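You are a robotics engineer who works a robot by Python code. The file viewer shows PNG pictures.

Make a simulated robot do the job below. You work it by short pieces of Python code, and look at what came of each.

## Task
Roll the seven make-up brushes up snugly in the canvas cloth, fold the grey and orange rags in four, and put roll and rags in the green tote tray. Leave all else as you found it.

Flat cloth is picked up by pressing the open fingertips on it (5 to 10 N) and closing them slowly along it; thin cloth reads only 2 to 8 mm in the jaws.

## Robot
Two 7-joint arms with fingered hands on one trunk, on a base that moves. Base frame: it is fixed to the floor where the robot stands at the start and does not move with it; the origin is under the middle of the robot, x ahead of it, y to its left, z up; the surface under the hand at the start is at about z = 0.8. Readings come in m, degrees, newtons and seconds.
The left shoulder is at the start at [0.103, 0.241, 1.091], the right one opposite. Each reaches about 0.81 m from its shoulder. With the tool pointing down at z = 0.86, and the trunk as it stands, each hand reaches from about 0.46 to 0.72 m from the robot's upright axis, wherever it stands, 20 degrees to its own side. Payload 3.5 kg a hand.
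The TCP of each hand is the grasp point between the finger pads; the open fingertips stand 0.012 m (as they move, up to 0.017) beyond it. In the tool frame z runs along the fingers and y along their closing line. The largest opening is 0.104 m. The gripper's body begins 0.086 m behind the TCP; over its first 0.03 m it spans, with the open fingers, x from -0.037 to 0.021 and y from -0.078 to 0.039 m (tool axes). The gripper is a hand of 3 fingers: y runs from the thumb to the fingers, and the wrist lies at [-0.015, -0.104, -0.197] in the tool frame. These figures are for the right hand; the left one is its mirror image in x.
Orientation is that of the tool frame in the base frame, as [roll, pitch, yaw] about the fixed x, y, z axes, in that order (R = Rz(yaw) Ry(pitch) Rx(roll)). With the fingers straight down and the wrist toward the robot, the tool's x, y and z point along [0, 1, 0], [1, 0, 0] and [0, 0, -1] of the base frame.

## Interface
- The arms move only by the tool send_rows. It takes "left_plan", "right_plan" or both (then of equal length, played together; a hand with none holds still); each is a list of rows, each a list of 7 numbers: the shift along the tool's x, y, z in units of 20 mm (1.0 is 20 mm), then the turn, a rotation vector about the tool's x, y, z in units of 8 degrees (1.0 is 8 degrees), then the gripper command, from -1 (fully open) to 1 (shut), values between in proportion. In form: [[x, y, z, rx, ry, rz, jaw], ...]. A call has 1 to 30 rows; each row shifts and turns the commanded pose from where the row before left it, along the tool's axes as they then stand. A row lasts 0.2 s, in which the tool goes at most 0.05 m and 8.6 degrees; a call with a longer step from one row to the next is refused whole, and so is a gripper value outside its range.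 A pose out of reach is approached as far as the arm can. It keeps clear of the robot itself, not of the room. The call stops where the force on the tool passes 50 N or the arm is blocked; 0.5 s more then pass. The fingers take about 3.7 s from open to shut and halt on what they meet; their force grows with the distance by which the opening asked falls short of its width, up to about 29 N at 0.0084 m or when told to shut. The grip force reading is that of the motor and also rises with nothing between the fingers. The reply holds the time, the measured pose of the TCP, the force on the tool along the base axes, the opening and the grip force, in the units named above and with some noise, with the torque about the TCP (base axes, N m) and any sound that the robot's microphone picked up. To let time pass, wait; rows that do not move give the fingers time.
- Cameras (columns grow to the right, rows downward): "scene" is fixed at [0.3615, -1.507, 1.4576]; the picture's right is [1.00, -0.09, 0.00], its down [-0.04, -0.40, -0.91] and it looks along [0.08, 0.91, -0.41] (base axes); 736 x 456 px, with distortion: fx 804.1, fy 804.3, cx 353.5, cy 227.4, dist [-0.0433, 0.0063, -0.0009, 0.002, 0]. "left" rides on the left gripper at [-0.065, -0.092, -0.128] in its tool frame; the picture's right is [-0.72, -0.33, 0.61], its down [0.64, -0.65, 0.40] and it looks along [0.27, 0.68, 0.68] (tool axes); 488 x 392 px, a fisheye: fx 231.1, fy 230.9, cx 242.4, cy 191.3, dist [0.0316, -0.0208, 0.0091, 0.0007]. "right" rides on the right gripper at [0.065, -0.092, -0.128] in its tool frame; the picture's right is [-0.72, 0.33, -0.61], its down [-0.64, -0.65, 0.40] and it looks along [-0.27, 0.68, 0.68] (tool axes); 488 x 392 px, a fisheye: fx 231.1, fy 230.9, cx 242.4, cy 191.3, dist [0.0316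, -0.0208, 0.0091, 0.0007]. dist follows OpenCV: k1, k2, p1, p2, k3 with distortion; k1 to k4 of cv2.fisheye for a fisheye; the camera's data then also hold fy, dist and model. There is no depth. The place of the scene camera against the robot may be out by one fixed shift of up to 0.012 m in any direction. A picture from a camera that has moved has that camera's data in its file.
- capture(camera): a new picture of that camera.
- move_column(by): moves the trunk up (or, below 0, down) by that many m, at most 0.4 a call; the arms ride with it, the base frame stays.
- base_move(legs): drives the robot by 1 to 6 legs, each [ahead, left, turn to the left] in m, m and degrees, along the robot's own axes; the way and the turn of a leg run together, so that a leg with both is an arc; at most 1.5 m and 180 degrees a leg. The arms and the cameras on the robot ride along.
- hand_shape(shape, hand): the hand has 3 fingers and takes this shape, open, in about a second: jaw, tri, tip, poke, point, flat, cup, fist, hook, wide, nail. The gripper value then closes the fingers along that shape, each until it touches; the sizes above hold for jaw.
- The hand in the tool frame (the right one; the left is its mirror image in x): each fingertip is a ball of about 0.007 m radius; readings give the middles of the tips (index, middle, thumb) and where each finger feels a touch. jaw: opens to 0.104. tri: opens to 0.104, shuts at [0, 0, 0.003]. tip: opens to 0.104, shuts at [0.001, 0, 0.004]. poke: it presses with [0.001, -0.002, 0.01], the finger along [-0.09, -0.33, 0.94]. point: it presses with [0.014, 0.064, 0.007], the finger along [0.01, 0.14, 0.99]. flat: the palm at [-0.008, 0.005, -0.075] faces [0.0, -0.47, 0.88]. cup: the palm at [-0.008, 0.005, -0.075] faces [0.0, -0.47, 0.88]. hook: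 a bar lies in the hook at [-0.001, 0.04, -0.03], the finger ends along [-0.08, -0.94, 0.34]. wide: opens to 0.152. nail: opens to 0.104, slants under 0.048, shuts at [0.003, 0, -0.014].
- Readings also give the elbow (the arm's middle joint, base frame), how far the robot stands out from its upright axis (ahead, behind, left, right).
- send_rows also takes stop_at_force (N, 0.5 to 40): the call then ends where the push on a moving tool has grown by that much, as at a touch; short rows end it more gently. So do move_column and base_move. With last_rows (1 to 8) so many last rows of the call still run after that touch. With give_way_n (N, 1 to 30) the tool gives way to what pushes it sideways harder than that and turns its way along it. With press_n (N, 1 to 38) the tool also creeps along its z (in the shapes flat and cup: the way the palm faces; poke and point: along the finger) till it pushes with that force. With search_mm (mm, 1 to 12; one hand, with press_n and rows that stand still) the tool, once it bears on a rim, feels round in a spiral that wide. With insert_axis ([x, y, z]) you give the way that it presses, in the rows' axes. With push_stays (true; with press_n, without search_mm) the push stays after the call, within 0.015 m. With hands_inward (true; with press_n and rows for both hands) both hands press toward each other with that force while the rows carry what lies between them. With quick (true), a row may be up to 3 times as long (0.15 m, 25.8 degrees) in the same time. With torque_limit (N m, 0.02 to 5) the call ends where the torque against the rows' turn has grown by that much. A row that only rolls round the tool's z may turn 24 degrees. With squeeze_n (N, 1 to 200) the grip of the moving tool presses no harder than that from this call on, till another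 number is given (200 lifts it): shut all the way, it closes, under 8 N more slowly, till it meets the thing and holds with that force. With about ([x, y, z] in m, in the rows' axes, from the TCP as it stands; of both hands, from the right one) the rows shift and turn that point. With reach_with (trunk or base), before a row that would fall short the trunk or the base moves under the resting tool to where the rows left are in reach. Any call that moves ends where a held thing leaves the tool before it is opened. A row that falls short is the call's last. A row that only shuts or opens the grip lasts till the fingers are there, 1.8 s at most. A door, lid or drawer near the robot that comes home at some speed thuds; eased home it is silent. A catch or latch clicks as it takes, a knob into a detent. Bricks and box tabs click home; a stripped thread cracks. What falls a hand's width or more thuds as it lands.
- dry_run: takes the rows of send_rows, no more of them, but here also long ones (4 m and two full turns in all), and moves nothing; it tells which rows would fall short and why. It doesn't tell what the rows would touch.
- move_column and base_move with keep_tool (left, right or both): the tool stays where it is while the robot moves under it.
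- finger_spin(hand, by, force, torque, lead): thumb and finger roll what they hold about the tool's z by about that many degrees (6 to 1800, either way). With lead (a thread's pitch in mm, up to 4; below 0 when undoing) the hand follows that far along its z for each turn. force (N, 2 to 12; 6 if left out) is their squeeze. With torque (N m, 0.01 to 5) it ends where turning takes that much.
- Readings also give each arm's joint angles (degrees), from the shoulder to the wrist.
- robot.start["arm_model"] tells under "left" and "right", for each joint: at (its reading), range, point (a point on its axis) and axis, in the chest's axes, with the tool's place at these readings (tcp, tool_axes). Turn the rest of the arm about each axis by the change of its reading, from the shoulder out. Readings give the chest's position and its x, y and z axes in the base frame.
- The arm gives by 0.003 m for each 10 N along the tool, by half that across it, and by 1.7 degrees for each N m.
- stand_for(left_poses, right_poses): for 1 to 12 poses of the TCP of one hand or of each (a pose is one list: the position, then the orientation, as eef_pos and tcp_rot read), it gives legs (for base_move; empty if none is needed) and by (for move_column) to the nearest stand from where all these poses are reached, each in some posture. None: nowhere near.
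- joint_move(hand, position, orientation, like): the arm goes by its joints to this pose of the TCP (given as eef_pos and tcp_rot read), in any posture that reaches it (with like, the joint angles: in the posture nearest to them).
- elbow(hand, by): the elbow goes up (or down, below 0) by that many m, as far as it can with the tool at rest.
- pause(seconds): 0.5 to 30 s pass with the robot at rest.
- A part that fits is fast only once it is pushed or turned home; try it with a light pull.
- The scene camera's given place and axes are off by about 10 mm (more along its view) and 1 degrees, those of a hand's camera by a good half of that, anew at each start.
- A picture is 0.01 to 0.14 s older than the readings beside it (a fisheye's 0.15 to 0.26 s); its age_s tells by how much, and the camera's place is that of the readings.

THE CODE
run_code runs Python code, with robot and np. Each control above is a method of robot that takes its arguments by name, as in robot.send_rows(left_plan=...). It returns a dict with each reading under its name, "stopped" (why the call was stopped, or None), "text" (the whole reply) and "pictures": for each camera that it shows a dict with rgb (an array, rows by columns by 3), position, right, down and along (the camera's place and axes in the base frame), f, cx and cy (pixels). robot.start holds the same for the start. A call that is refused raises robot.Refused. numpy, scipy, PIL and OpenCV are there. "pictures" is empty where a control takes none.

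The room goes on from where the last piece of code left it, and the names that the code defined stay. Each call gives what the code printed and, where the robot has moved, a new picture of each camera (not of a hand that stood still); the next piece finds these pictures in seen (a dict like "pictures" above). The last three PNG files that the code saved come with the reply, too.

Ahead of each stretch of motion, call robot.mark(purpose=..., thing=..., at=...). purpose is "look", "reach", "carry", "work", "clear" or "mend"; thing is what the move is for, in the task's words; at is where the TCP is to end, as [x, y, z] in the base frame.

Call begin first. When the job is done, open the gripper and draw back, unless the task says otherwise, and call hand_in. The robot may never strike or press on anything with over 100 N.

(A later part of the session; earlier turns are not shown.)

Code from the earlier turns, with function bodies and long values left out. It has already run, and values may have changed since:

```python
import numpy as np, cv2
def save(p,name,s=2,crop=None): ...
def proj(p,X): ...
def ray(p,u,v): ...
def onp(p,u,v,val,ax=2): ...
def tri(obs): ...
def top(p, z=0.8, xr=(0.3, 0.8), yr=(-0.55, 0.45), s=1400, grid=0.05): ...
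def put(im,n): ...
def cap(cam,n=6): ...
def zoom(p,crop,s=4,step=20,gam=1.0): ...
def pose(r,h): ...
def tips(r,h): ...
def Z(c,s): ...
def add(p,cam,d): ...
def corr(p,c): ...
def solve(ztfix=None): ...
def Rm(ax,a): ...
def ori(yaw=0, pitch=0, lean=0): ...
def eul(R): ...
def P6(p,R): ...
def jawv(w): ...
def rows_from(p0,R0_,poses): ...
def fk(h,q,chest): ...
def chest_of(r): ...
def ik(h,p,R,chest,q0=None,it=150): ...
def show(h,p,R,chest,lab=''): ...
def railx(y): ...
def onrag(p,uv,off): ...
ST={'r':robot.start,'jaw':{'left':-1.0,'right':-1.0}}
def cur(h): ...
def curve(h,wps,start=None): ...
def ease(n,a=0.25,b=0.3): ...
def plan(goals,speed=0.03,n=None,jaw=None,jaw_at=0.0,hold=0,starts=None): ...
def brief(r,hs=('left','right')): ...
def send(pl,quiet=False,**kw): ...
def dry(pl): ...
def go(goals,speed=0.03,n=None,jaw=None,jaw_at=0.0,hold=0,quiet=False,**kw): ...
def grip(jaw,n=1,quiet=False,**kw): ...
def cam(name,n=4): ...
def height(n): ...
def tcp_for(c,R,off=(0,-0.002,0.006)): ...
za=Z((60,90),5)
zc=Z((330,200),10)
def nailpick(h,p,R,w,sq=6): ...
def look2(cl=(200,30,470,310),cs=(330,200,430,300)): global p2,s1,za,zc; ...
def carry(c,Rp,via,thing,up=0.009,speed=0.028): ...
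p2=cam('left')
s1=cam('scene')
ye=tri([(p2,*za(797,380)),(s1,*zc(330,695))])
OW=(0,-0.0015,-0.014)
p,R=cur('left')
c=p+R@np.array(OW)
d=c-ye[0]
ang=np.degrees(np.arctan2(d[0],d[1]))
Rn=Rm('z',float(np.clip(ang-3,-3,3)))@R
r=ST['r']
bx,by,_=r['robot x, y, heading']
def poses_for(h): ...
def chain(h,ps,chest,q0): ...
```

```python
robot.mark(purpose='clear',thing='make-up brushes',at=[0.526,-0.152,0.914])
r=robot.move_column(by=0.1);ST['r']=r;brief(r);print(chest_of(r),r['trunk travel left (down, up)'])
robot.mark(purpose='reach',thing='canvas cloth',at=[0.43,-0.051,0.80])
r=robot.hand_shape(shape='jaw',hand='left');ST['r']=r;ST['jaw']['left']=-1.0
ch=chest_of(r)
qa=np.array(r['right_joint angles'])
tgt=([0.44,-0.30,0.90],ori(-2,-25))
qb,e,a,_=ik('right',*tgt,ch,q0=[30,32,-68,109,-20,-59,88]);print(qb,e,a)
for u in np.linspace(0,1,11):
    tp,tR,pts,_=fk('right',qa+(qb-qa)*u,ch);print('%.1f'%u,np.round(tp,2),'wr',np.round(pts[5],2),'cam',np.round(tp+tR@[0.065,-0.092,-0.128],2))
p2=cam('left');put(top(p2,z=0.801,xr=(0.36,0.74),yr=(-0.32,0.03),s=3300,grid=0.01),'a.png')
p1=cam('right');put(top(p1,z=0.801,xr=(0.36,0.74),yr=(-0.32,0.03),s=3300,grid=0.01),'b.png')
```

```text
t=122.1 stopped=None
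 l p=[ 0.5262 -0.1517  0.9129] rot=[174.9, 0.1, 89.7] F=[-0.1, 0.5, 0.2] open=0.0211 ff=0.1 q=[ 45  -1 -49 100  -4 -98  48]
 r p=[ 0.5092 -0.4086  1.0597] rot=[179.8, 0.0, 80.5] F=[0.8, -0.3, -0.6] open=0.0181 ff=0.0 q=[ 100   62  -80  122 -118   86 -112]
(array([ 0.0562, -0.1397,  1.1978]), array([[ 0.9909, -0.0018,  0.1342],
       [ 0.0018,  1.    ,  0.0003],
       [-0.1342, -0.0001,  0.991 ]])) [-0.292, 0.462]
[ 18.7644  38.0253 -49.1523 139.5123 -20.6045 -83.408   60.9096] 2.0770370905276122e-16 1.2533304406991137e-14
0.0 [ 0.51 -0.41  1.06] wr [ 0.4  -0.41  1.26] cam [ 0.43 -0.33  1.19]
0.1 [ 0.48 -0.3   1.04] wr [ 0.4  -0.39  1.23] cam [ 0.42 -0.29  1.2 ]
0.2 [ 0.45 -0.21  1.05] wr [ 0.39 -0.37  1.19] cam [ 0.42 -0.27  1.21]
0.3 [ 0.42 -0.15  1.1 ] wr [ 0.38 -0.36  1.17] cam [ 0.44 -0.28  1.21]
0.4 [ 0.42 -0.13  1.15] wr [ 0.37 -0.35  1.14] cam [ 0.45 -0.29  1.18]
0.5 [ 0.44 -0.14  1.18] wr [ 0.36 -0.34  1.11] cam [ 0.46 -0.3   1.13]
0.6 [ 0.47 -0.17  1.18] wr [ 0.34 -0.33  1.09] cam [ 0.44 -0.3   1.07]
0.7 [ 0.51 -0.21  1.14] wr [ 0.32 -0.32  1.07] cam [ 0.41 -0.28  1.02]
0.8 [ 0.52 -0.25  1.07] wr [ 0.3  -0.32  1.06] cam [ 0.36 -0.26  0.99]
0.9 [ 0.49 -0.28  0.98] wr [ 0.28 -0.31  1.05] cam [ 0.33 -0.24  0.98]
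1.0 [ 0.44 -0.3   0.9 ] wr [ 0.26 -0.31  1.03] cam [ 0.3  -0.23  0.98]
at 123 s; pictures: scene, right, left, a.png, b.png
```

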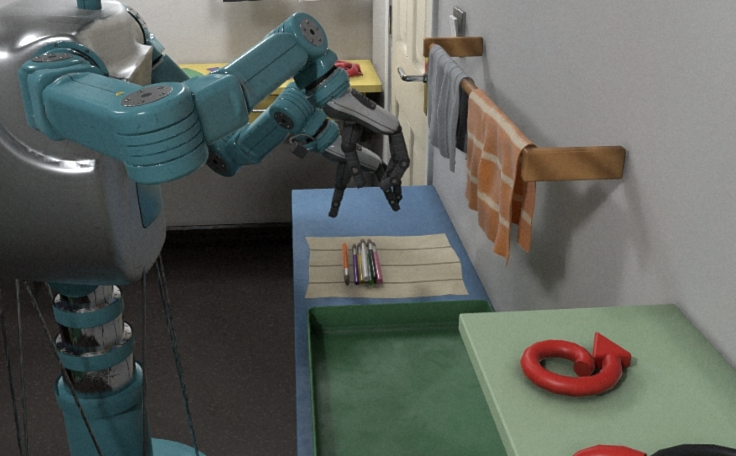

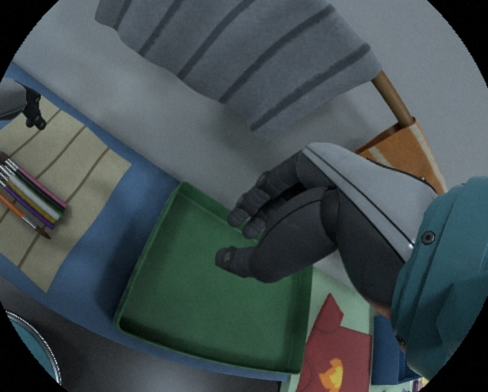

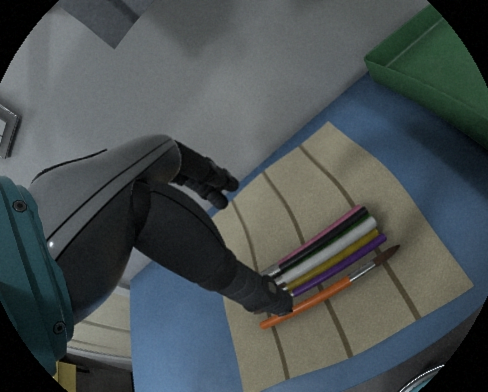

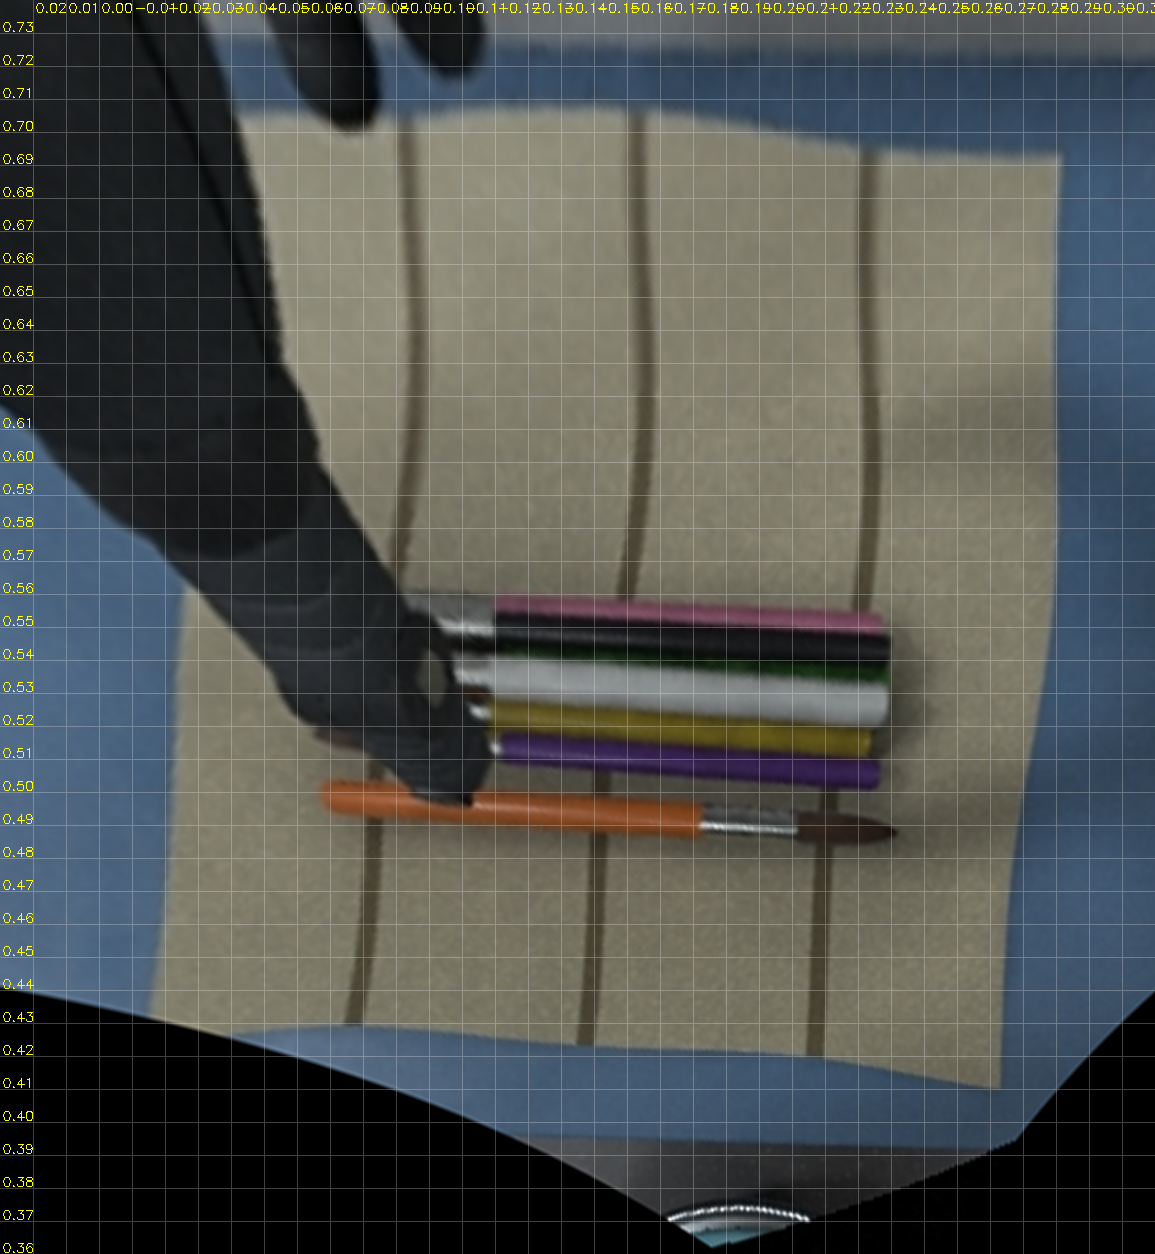

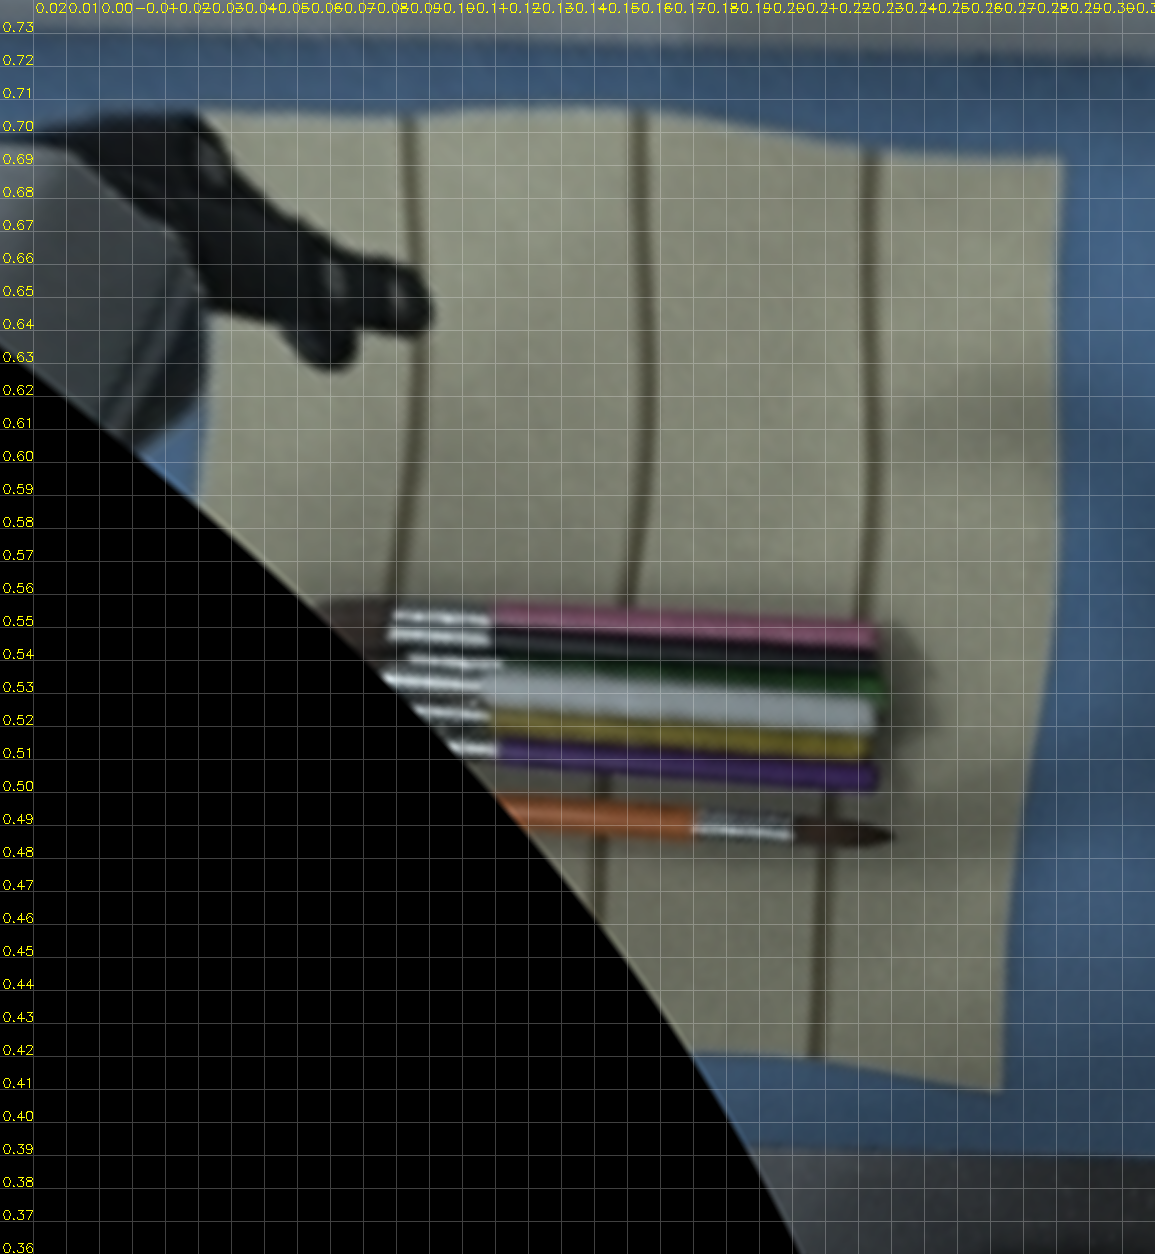

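```python
def tcp_F(F,R,w): return np.array(F)-R@np.array([0,w/2+0.007,0.0037])
RA=ori(-1.5,-40)
yl,yr=-0.050,-0.255
seq=[([0.49,-0.08,0.89],ori(-1,-20)),(tcp_F([0.455,yl,0.835],RA,0.078),RA),(tcp_F([0.455,yl,0.808],RA,0.078),RA),(tcp_F([0.401,yl,0.808],RA,0.078),RA),(tcp_F([0.401,yl,0.808],RA,0.0),RA),
     ([0.42,yl,0.86],ori(-1.5,-10)),([0.49,yl,0.83],ori(-1.5,30))]
rows=rows_from(*cur('left'),[(p,R,0) for p,R in seq])
print(robot.dry_run(left_plan=rows)['text'])
chain('left',[(str(i),p,R) for i,(p,R) in enumerate(seq)],ch,ST['r']['left_joint angles'])
```

```text
every row is in reach
left fingertips at the last pose, as now bent (base frame): [[0.534, -0.056, 0.8], [0.538, -0.04, 0.798], [0.439, -0.048, 0.858]]
l 0 err 0.000 0.0 [ 27  14 -49 121 -19 -85  49] elb [0.19 0.15 0.92] wr [ 0.32 -0.06  1.04]
l 1 err 0.000 0.0 [  3  26 -57 116 -64 -60  80] elb [0.07 0.21 0.91] wr [ 0.21 -0.03  0.89]
l 2 err 0.000 0.0 [  2  25 -56 110 -68 -57  86] elb [0.06 0.2  0.91] wr [ 0.21 -0.03  0.87]
l 3 err 0.000 0.0 [ -6  26 -58 114 -76 -60  88] elb [0.02 0.21 0.92] wr [ 0.16 -0.03  0.87]
l 4 err 0.000 0.0 [ -3  25 -55 118 -69 -58  80] elb [0.04 0.21 0.91] wr [ 0.19 -0.03  0.89]
l 5 err 0.000 0.0 [ 10  11 -39 131 -19 -89  35] elb [0.11 0.14 0.9 ] wr [ 0.28 -0.03  1.04]
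l 6 err 0.000 0.0 [  53   14  -50   85   38 -101   45] elb [0.3  0.15 1.  ] wr [ 0.5  -0.04  1.05]
at 123 s; pictures: scene
```

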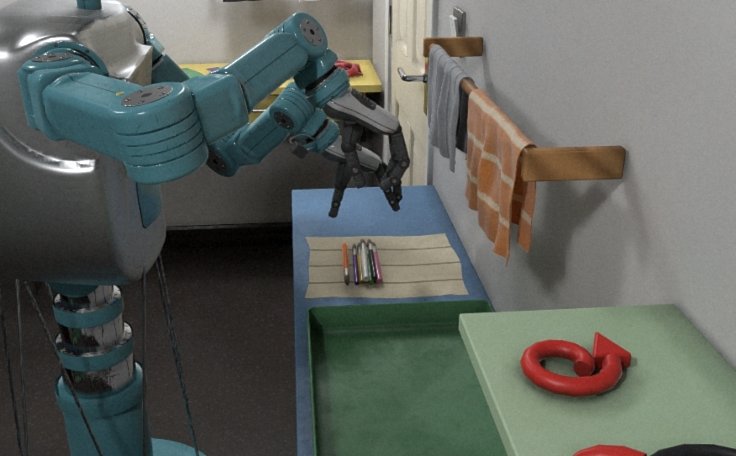

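```python
pl=plan({'left':[([0.47,-0.08,0.895],ori(-1,-24)),(tcp_F([0.455,yl,0.868],RA,0.078),RA),(tcp_F([0.455,yl,0.835],RA,0.078),RA)]},jaw={'left':jawv(0.078)})
if 'every row' in dry(pl): r=send(pl);print(tips(r,'left'),r['left_elbow'])
ch=chest_of(r);qa=np.array(r['right_joint angles'])
tgt=(tcp_F([0.4425,yr,0.885],RA,0.078),RA)
qb,e,a,_=ik('right',*tgt,ch,q0=[10,35,-60,120,-55,-60,80]);print(qb,e,a)
for u in np.linspace(0,1,11):
    tp,tR,pts,_=fk('right',qa+(qb-qa)*u,ch);print('%.1f'%u,np.round(tp,2),'wr',np.round(pts[5],2),'cam',np.round(tp+tR@[0.065,-0.092,-0.128],2))
```

```text
9 rows: every row is in reach
left fingertips at the last pose, as now bent (base frame): [[0.461, -0.055, 0.84], [0.465, -0.039, 0.843], [0.374, -0.047, 0.77]]
t=125.4 stopped=None
 l p=[ 0.4166 -0.0485  0.8083] rot=[140.2, -0.2, 88.4] F=[0.6, 1.7, 2.1] open=0.0773 ff=0.1 q=[ 12  30 -68 116 -61 -69  85]
 extra {"left joints allow a turn about the tool's z of": [310.0, -70.0]}
[[ 0.4546 -0.0555  0.8348]
 [ 0.4551 -0.0385  0.8355]
 [ 0.3838 -0.0473  0.7766]] [0.108, 0.231, 0.924]
[ -1.1819  27.7852 -52.8912 128.5865 -60.8796 -64.6338  71.344 ] 1.1102230246251565e-16 2.485453067681025e-14
0.0 [ 0.51 -0.41  1.06] wr [ 0.4  -0.41  1.26] cam [ 0.43 -0.33  1.19]
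0.1 [ 0.49 -0.31  1.02] wr [ 0.41 -0.39  1.21] cam [ 0.43 -0.29  1.18]
0.2 [ 0.46 -0.22  1.01] wr [ 0.4  -0.37  1.17] cam [ 0.44 -0.27  1.17]
0.3 [ 0.43 -0.15  1.03] wr [ 0.39 -0.35  1.12] cam [ 0.45 -0.26  1.16]
0.4 [ 0.42 -0.12  1.05] wr [ 0.37 -0.33  1.08] cam [ 0.45 -0.27  1.12]
0.5 [ 0.42 -0.11  1.07] wr [ 0.35 -0.32  1.05] cam [ 0.45 -0.28  1.06]
0.6 [ 0.44 -0.12  1.07] wr [ 0.33 -0.3   1.02] cam [ 0.42 -0.27  0.99]
0.7 [ 0.46 -0.15  1.05] wr [ 0.3  -0.29  0.99] cam [ 0.38 -0.25  0.94]
0.8 [ 0.46 -0.18  1.  ] wr [ 0.26 -0.28  0.97] cam [ 0.33 -0.22  0.9 ]
0.9 [ 0.45 -0.22  0.93] wr [ 0.23 -0.27  0.95] cam [ 0.28 -0.2   0.9 ]
1.0 [ 0.4  -0.25  0.86] wr [ 0.2  -0.26  0.94] cam [ 0.25 -0.19  0.9 ]
at 125 s; pictures: scene, left
```

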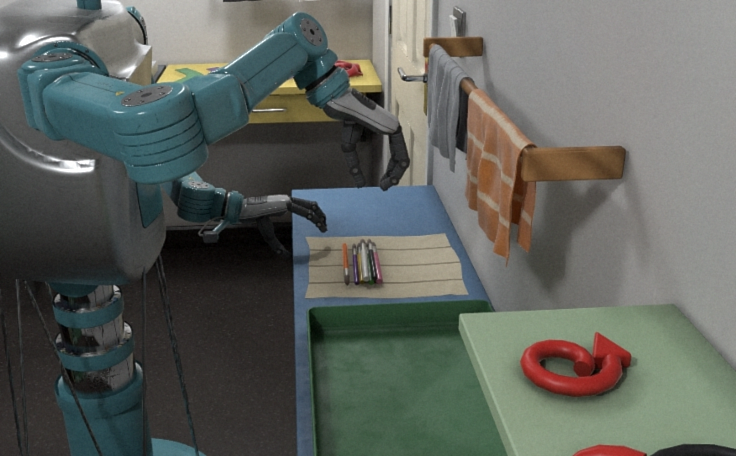

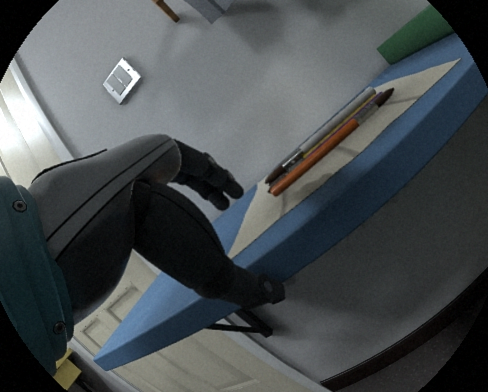

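```python
robot.mark(purpose='reach',thing='canvas cloth',at=[float(a) for a in tcp_F([0.4425,yr,0.808],RA,0.078)])
try:
    r=robot.joint_move(hand='right',position=[float(a) for a in tgt[0]],orientation=eul(tgt[1]),like=[10,30,-65,120,-58,-68,80]);ST['r']=r;brief(r)
except robot.Refused as e: print('refused',e)
```

```text
t=129.2 stopped=None
 l p=[ 0.4168 -0.0486  0.8084] rot=[140.3, -0.2, 88.4] F=[0.6, 2.0, 2.0] open=0.0773 ff=0.1 q=[ 12  30 -68 117 -60 -69  85]
 r p=[ 0.4049 -0.2541  0.8578] rot=[140.1, -0.1, 88.6] F=[1.3, -0.6, 3.8] open=0.0181 ff=0.2 q=[  6  32 -60 129 -59 -71  75]
at 129 s; pictures: scene, right
```

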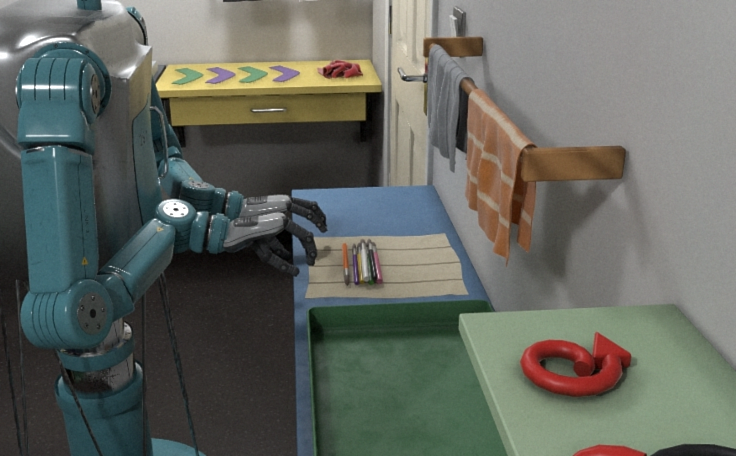

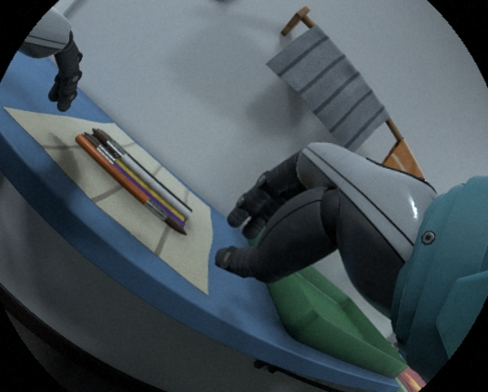

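```python
pl=plan({'left':[(tcp_F([0.455,yl,0.813],RA,0.078),RA)],'right':[(tcp_F([0.4425,yr,0.813],RA,0.078),RA)]},jaw={'right':jawv(0.078)},n=14)
# the right thumb must be open before it passes the rim: descend late
ps=[];p0,R0r=cur('right');p1_=tcp_F([0.4425,yr,0.813],RA,0.078)
for i in range(14):
    u=(i+1)/14;u=u**2*(3-2*u);u=u**1.4;ps.append((p0+(p1_-p0)*u,RA,jawv(0.078)))
pl['right_plan']=rows_from(p0,R0r,ps)
if 'every row' in dry(pl): r=send(pl)
F0={h:np.array(r[h+'_force']) for h in ('left','right')}
for h in F0: print(tips(r,h))
def vrow(h,d,j=None):
    return [float(a) for a in cur(h)[1].T@np.array(d)/0.02]+[0,0,0,ST['jaw'][h] if j is None else j]
r=send({h+'_plan':[vrow(h,[0,0,-0.001])]*7 for h in F0},stop_at_force=3)
for h in F0: print(tips(r,h),np.array(r[h+'_force'])-F0[h])
```

```text
14 rows: every row is in reach
left fingertips at the last pose, as now bent (base frame): [[0.455, -0.055, 0.813], [0.456, -0.038, 0.813], [0.384, -0.048, 0.754]]
right fingertips at the last pose, as now bent (base frame): [[0.421, -0.249, 0.795], [0.419, -0.266, 0.795], [0.393, -0.254, 0.773]]
t=132.4 stopped=None
 l p=[ 0.4177 -0.0484  0.7862] rot=[139.7, -0.2, 88.4] F=[0.6, 2.0, 2.1] open=0.0773 ff=0.1 q=[ 12  30 -68 111 -64 -67  90]
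 r p=[ 0.4049 -0.2543  0.7864] rot=[140.0, 0.2, 88.6] F=[1.3, 0.4, 3.7] open=0.0807 ff=0.1 q=[  4  30 -62 114 -67 -66  89]
 extra {"left joints allow a turn about the tool's z of": [310.0, -70.0], "right joints allow a turn about the tool's z of": [70.0, -300.0]}
[[ 0.4554 -0.0553  0.8131]
 [ 0.4559 -0.0384  0.8137]
 [ 0.3852 -0.0472  0.7542]]
[[ 0.443  -0.2497  0.8127]
 [ 0.4426 -0.2662  0.8127]
 [ 0.3703 -0.2536  0.7538]]
t=134.2 stopped=None
 l p=[ 0.4177 -0.0483  0.7804] rot=[139.6, -0.2, 88.4] F=[0.4, 2.0, 3.0] open=0.0773 ff=0.0 q=[ 12  30 -69 110 -64 -67  91]
 r p=[ 0.4051 -0.2542  0.7806] rot=[139.9, 0.1, 88.6] F=[-0.1, 0.2, 4.4] open=0.0810 ff=0.0 q=[  4  30 -62 112 -68 -65  90]
 extra {"left joints allow a turn about the tool's z of": [310.0, -70.0], "right joints allow a turn about the tool's z of": [70.0, -300.0]}
[[ 0.4554 -0.0552  0.8073]
 [ 0.4559 -0.0383  0.808 ]
 [ 0.3853 -0.0471  0.7483]] [-0.2  0.   0.9]
[[ 0.4432 -0.2497  0.8069]
 [ 0.4428 -0.2662  0.807 ]
 [ 0.3705 -0.2534  0.7479]] [-1.4 -0.2  0.7]
at 134 s; pictures: scene, right, left
```

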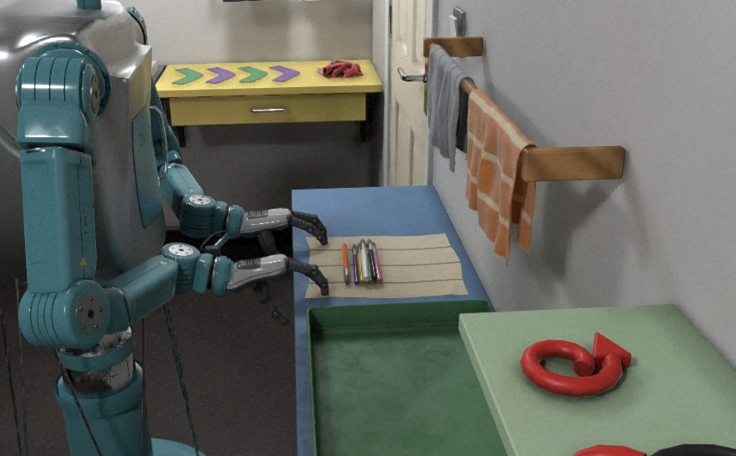

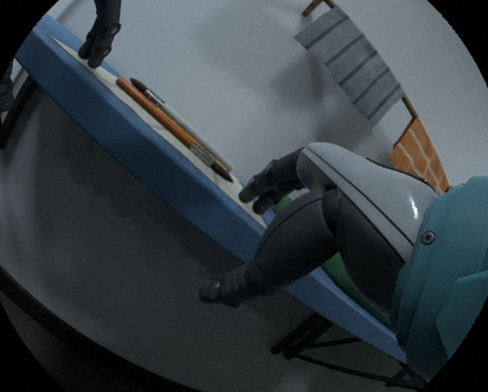

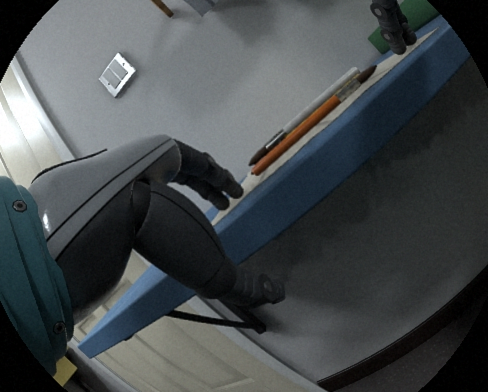

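```python
robot.mark(purpose='work',thing='canvas cloth',at=[0.363,-0.048,0.779])
r=send({h+'_plan':[vrow(h,[0,0,-0.0012])] for h in F0},quiet=True)
for h in F0: print(h,np.array(r[h+'_force'])-F0[h],r.get(h+'_touch'))
e=np.diff(np.r_[0,ease(12)])
r=send({'left_plan':[vrow('left',[-0.054*a,0.001*a,0]) for a in e],'right_plan':[vrow('right',[-0.047*a,0.001*a,0]) for a in e]})
for h in F0: print(tips(r,h),np.array(r[h+'_force'])-F0[h])
s1=cam('scene');put(zoom(s1,(230,200,430,340),7,gam=0.7),'c.png')
put(zoom(cam('left'),(150,0,488,330),3,gam=0.7),'a.png');put(zoom(cam('right'),(0,0,338,330),3,gam=0.7),'b.png')
```

```text
left [-0.1  0.1  2.3] None
right [-1.6 -1.   1.6] None
t=137.9 stopped=None
 l p=[ 0.3641 -0.0481  0.78  ] rot=[139.3, -0.2, 88.4] F=[1.3, 1.6, 5.9] open=0.0770 ff=0.1 q=[  6  31 -72 114 -72 -71  93]
 r p=[ 0.3585 -0.2524  0.7801] rot=[139.7, 0.1, 88.7] F=[1.9, -0.4, 6.1] open=0.0799 ff=0.1 q=[ -2  31 -64 115 -75 -68  92]
 extra {"left joints allow a turn about the tool's z of": [290.0, -70.0], "right joints allow a turn about the tool's z of": [60.0, -290.0]}
[[ 0.4009 -0.0551  0.8071]
 [ 0.4012 -0.0386  0.8061]
 [ 0.3318 -0.0469  0.7478]] [ 0.7 -0.4  3.8]
[[ 0.3962 -0.248   0.807 ]
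 [ 0.3962 -0.2647  0.8067]
 [ 0.324  -0.2517  0.7473]] [ 0.6 -0.8  2.4]
at 138 s; pictures: scene, right, left, c.png, a.png, b.png
```

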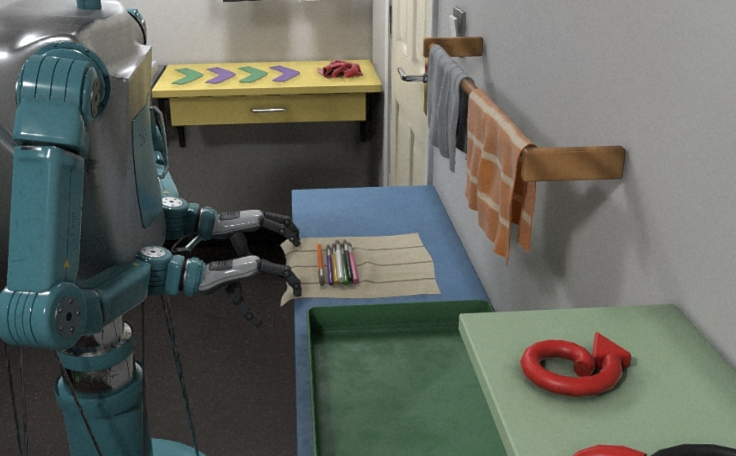

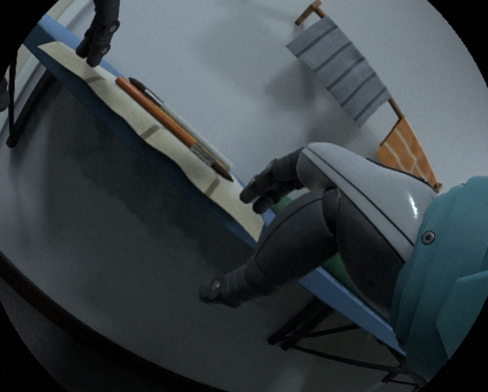

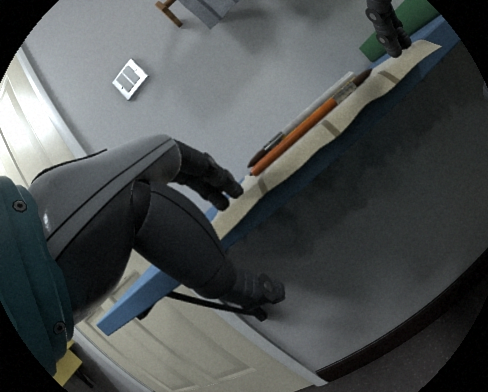

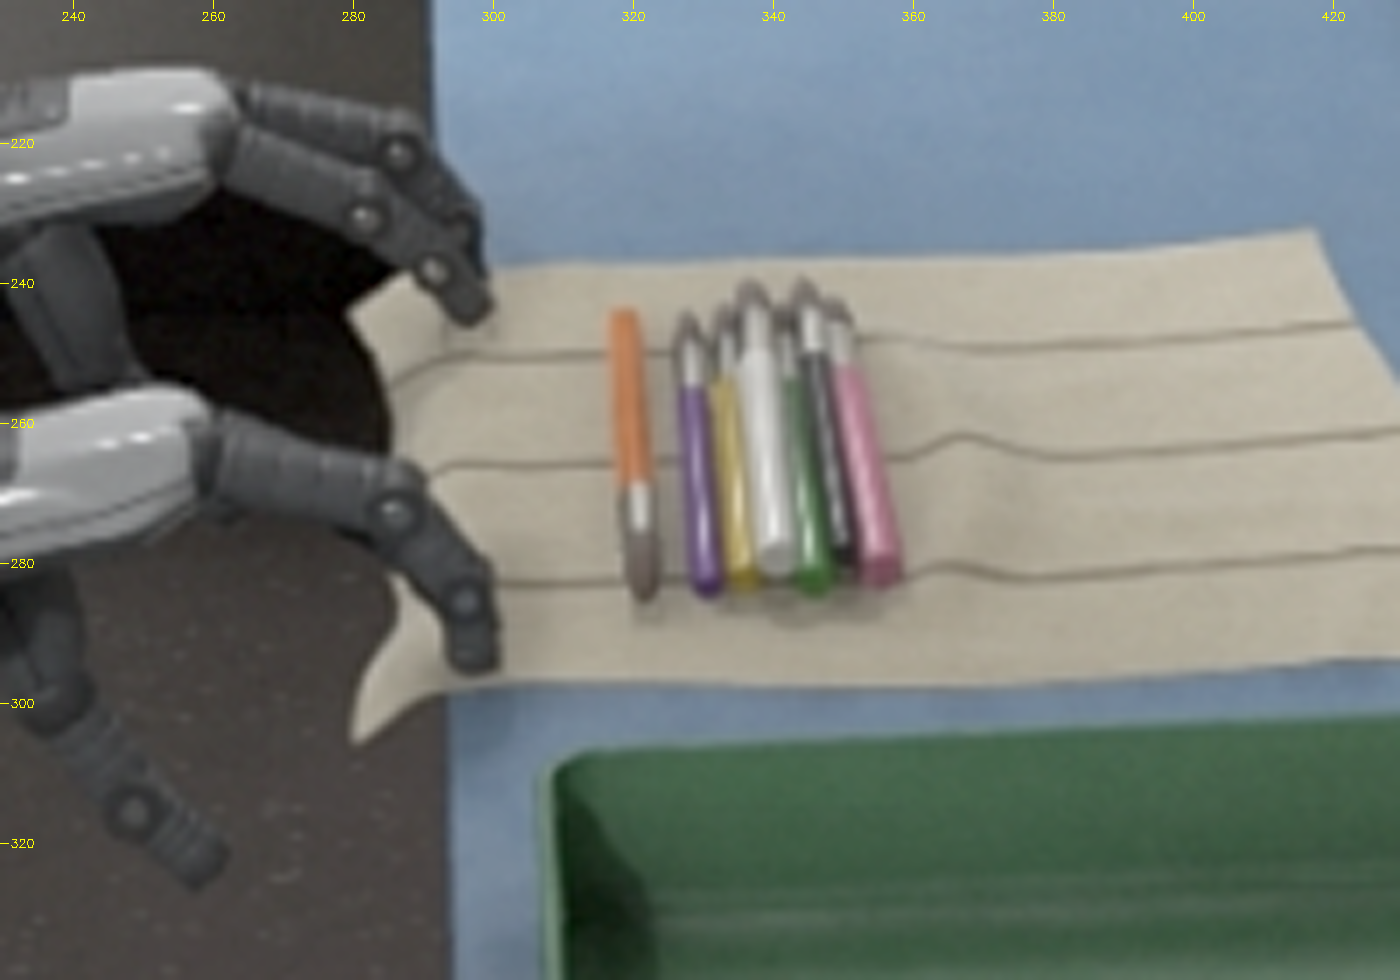

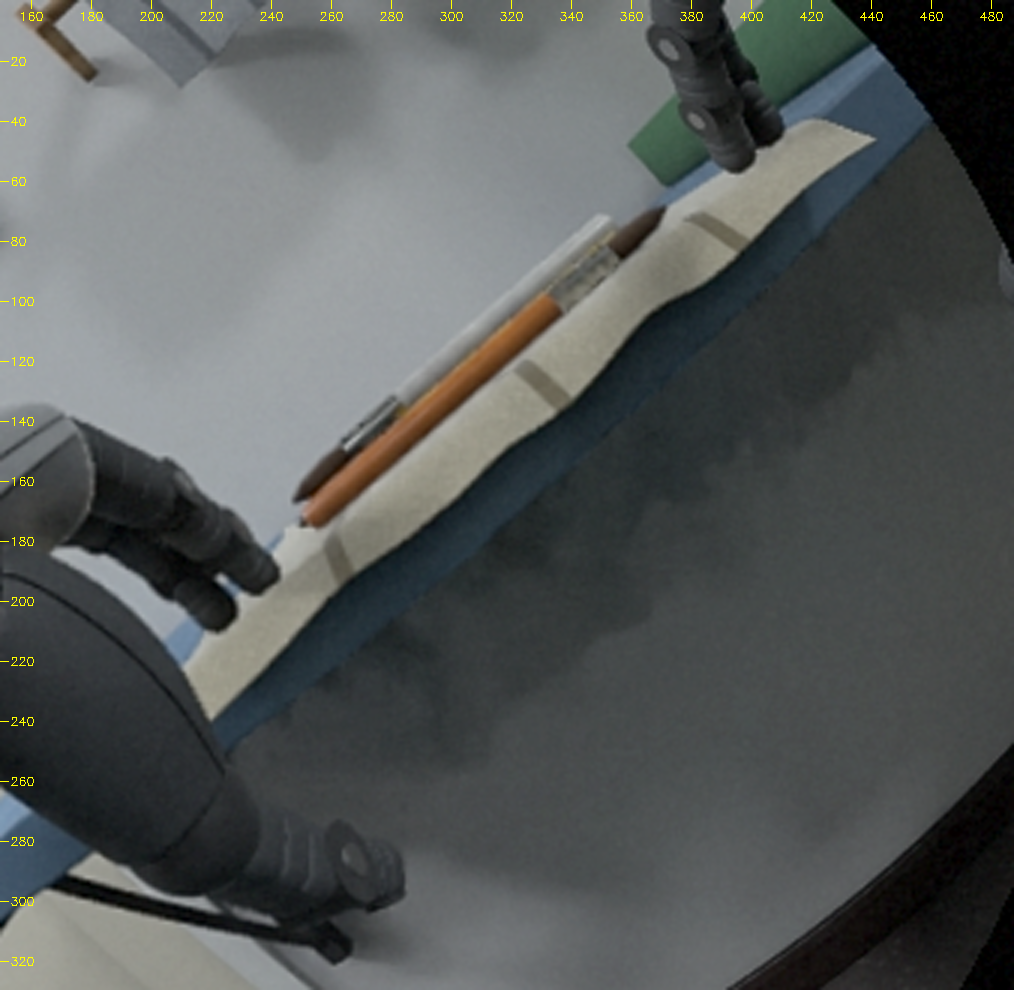

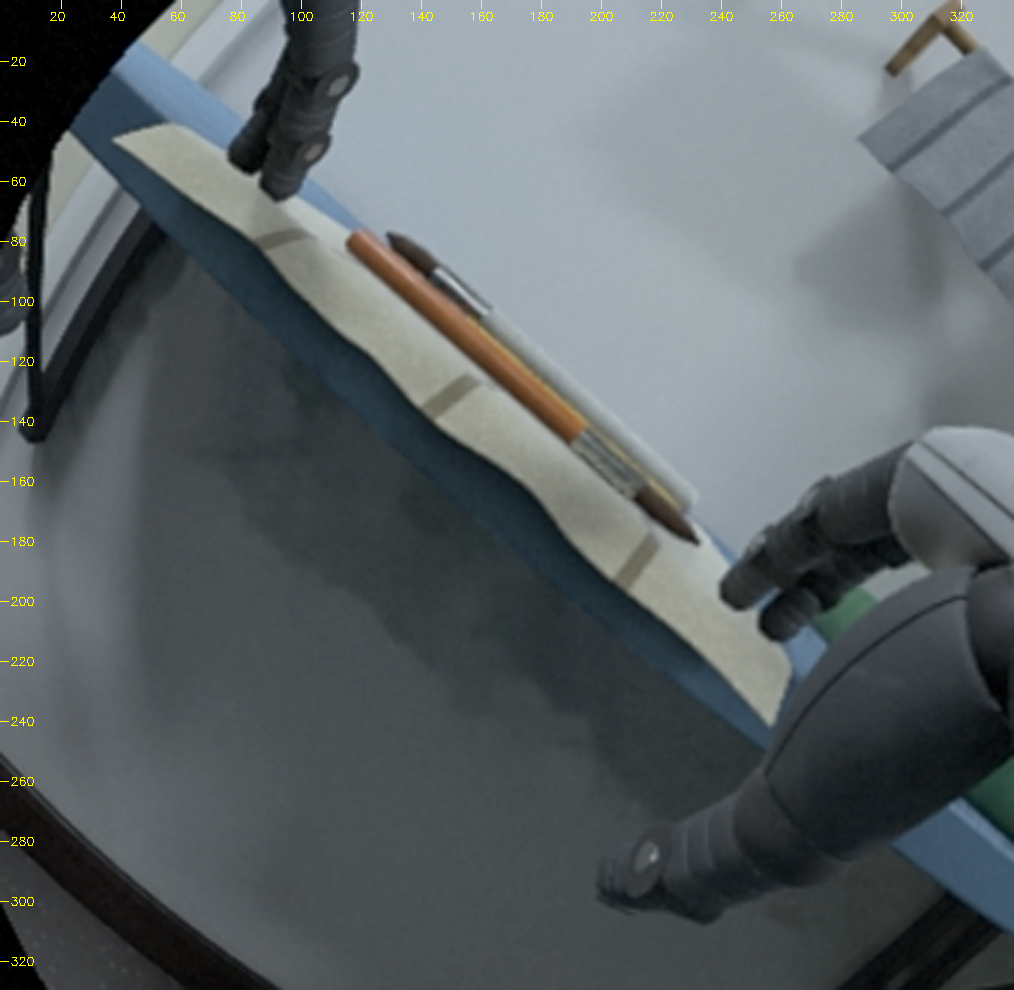

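```python
p2=cam('left');p1=cam('right');a_=Z((150,0),3);b_=Z((0,0),3);c_=Z((230,200),7)
print('NR',tri([(p2,*a_(875,138)),(s1,*c_(353,743))]))
print('NL',tri([(p1,*b_(112,141)),(s1,*c_(346,315))]))
print('s1',tri([(p2,*a_(345,585)),(p1,*b_(262,246))]))
print('s2',tri([(p2,*a_(563,408)),(p1,*b_(428,415))]))
print('s3',tri([(p2,*a_(745,248)),(p1,*b_(622,585))]))
print('edge',onp(s1,*c_(435,200),0.799),onp(s1,*c_(452,800),0.799))
print('orange',tri([(p2,*a_(312,520)),(p1,*b_(355,238))]),tri([(p2,*a_(665,208)),(p1,*b_(699,543))]))
for n,pt,z in (('purple',(708,585),0.8045),('yellow',(744,580),0.805),('white',(777,558),0.815),('green',(816,582),0.8065),('pink',(882,572),0.807)): print(n,onp(s1,*c_(*pt),z))
```

```text
NR (array([ 0.3654, -0.2707,  0.7868]), [array([0.6, 0.2]), array([ 0.2, -0.3])])
NL (array([ 0.369 , -0.0161,  0.7869]), [array([-0.1,  0.1]), array([ 0. , -0.1])])
s1 (array([ 0.384 , -0.0761,  0.7915]), [array([-0.1, -0.2]), array([-0.1,  0.1])])
s2 (array([ 0.3829, -0.1477,  0.7882]), [array([0.5, 0.5]), array([ 0.4, -0.5])])
s3 (array([ 0.3811, -0.2179,  0.7873]), [array([0.2, 0.3]), array([ 0.2, -0.3])])
edge [0.3969 0.0364 0.799 ] [ 0.3879 -0.3247  0.799 ]
orange (array([ 0.4434, -0.0722,  0.8068]), [array([0.1, 0. ]), array([ 0. , -0.1])]) (array([ 0.4439, -0.2415,  0.806 ]), [array([0.2, 0.3]), array([ 0.2, -0.2])])
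purple [ 0.4566 -0.2313  0.8045]
yellow [ 0.4658 -0.2305  0.805 ]
white [ 0.4735 -0.2388  0.815 ]
green [ 0.4836 -0.2366  0.8065]
pink [ 0.5006 -0.234   0.807 ]
at 138 s; pictures: none, as the robot has not moved
```

```python
pl={}
for h,xT,y in (('left',0.3848,-0.048),('right',0.380,-0.2525)):
    T0=tips(ST['r'],h)[2];ps=[]
    ws=list(np.linspace(0.078,0.047,9)[1:])+list(np.linspace(0.047,0.0,11)[1:])
    for i,w in enumerate(ws):
        D=w+0.014;u=min(1,i/7.0);u=u*u*(3-2*u)
        tx=T0[0]+(xT-T0[0])*u
        F=np.array([tx+0.766*D+0.0008,y,0.8100])
        ps.append((tcp_F(F,RA,w),RA,jawv(w)))
    ps.append(ps[-1])
    pl[h+'_plan']=rows_from(*cur(h),ps)
if 'every row' in dry(pl): r=send(pl,squeeze_n=12)
for h in F0: print(tips(r,h),np.array(r[h+'_force'])-F0[h])
def views(cs=(260,190,440,330),cl=(130,0,488,330),cr=(0,0,358,330),ss=7):
    global s1,p1,p2,a_,b_,c_
    s1=cam('scene');p2=cam('left');p1=cam('right');a_=Z(cl[:2],3);b_=Z(cr[:2],3);c_=Z(cs[:2],ss)
    put(zoom(p2,cl,3,gam=0.7),'a.png');put(zoom(p1,cr,3,gam=0.7),'b.png');put(zoom(s1,cs,ss,gam=0.7),'c.png')
views()
```

```text
19 rows: every row is in reach
left fingertips at the last pose, as now bent (base frame): [[0.427, -0.054, 0.833], [0.426, -0.036, 0.832], [0.355, -0.047, 0.775]]
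right fingertips at the last pose, as now bent (base frame): [[0.422, -0.248, 0.833], [0.421, -0.265, 0.834], [0.349, -0.252, 0.774]]
t=142.2 stopped=stopped in row 19 (right hand): the held thing left the tool; the commanded pose is now the measured one
 l p=[ 0.3884 -0.0476  0.8062] rot=[140.3, 0.3, 88.8] F=[1.2, 2.2, 2.4] open=0.0033 ff=0.0 q=[  8  31 -69 118 -65 -71  86]
 r p=[ 0.384  -0.253   0.8064] rot=[140.2, 0.1, 88.1] F=[1.2, 0.0, 2.7] open=0.0096 ff=0.0 q=[  1  31 -62 120 -68 -68  85]
 extra {"left joints allow a turn about the tool's z of": [300.0, -70.0], "right joints allow a turn about the tool's z of": [60.0, -300.0], 'stopped in row 19 (right hand)': 'the held thing left the tool; the commanded pose is now the measured one'}
[[ 0.3963 -0.0539  0.8083]
 [ 0.3981 -0.0367  0.809 ]
 [ 0.383  -0.0467  0.798 ]] [0.6 0.2 0.3]
[[ 0.3917 -0.2474  0.8095]
 [ 0.3931 -0.2647  0.81  ]
 [ 0.378  -0.2524  0.8002]] [-0.1 -0.4 -1. ]
at 143 s; pictures: scene, right, left, a.png, b.png, c.png
```

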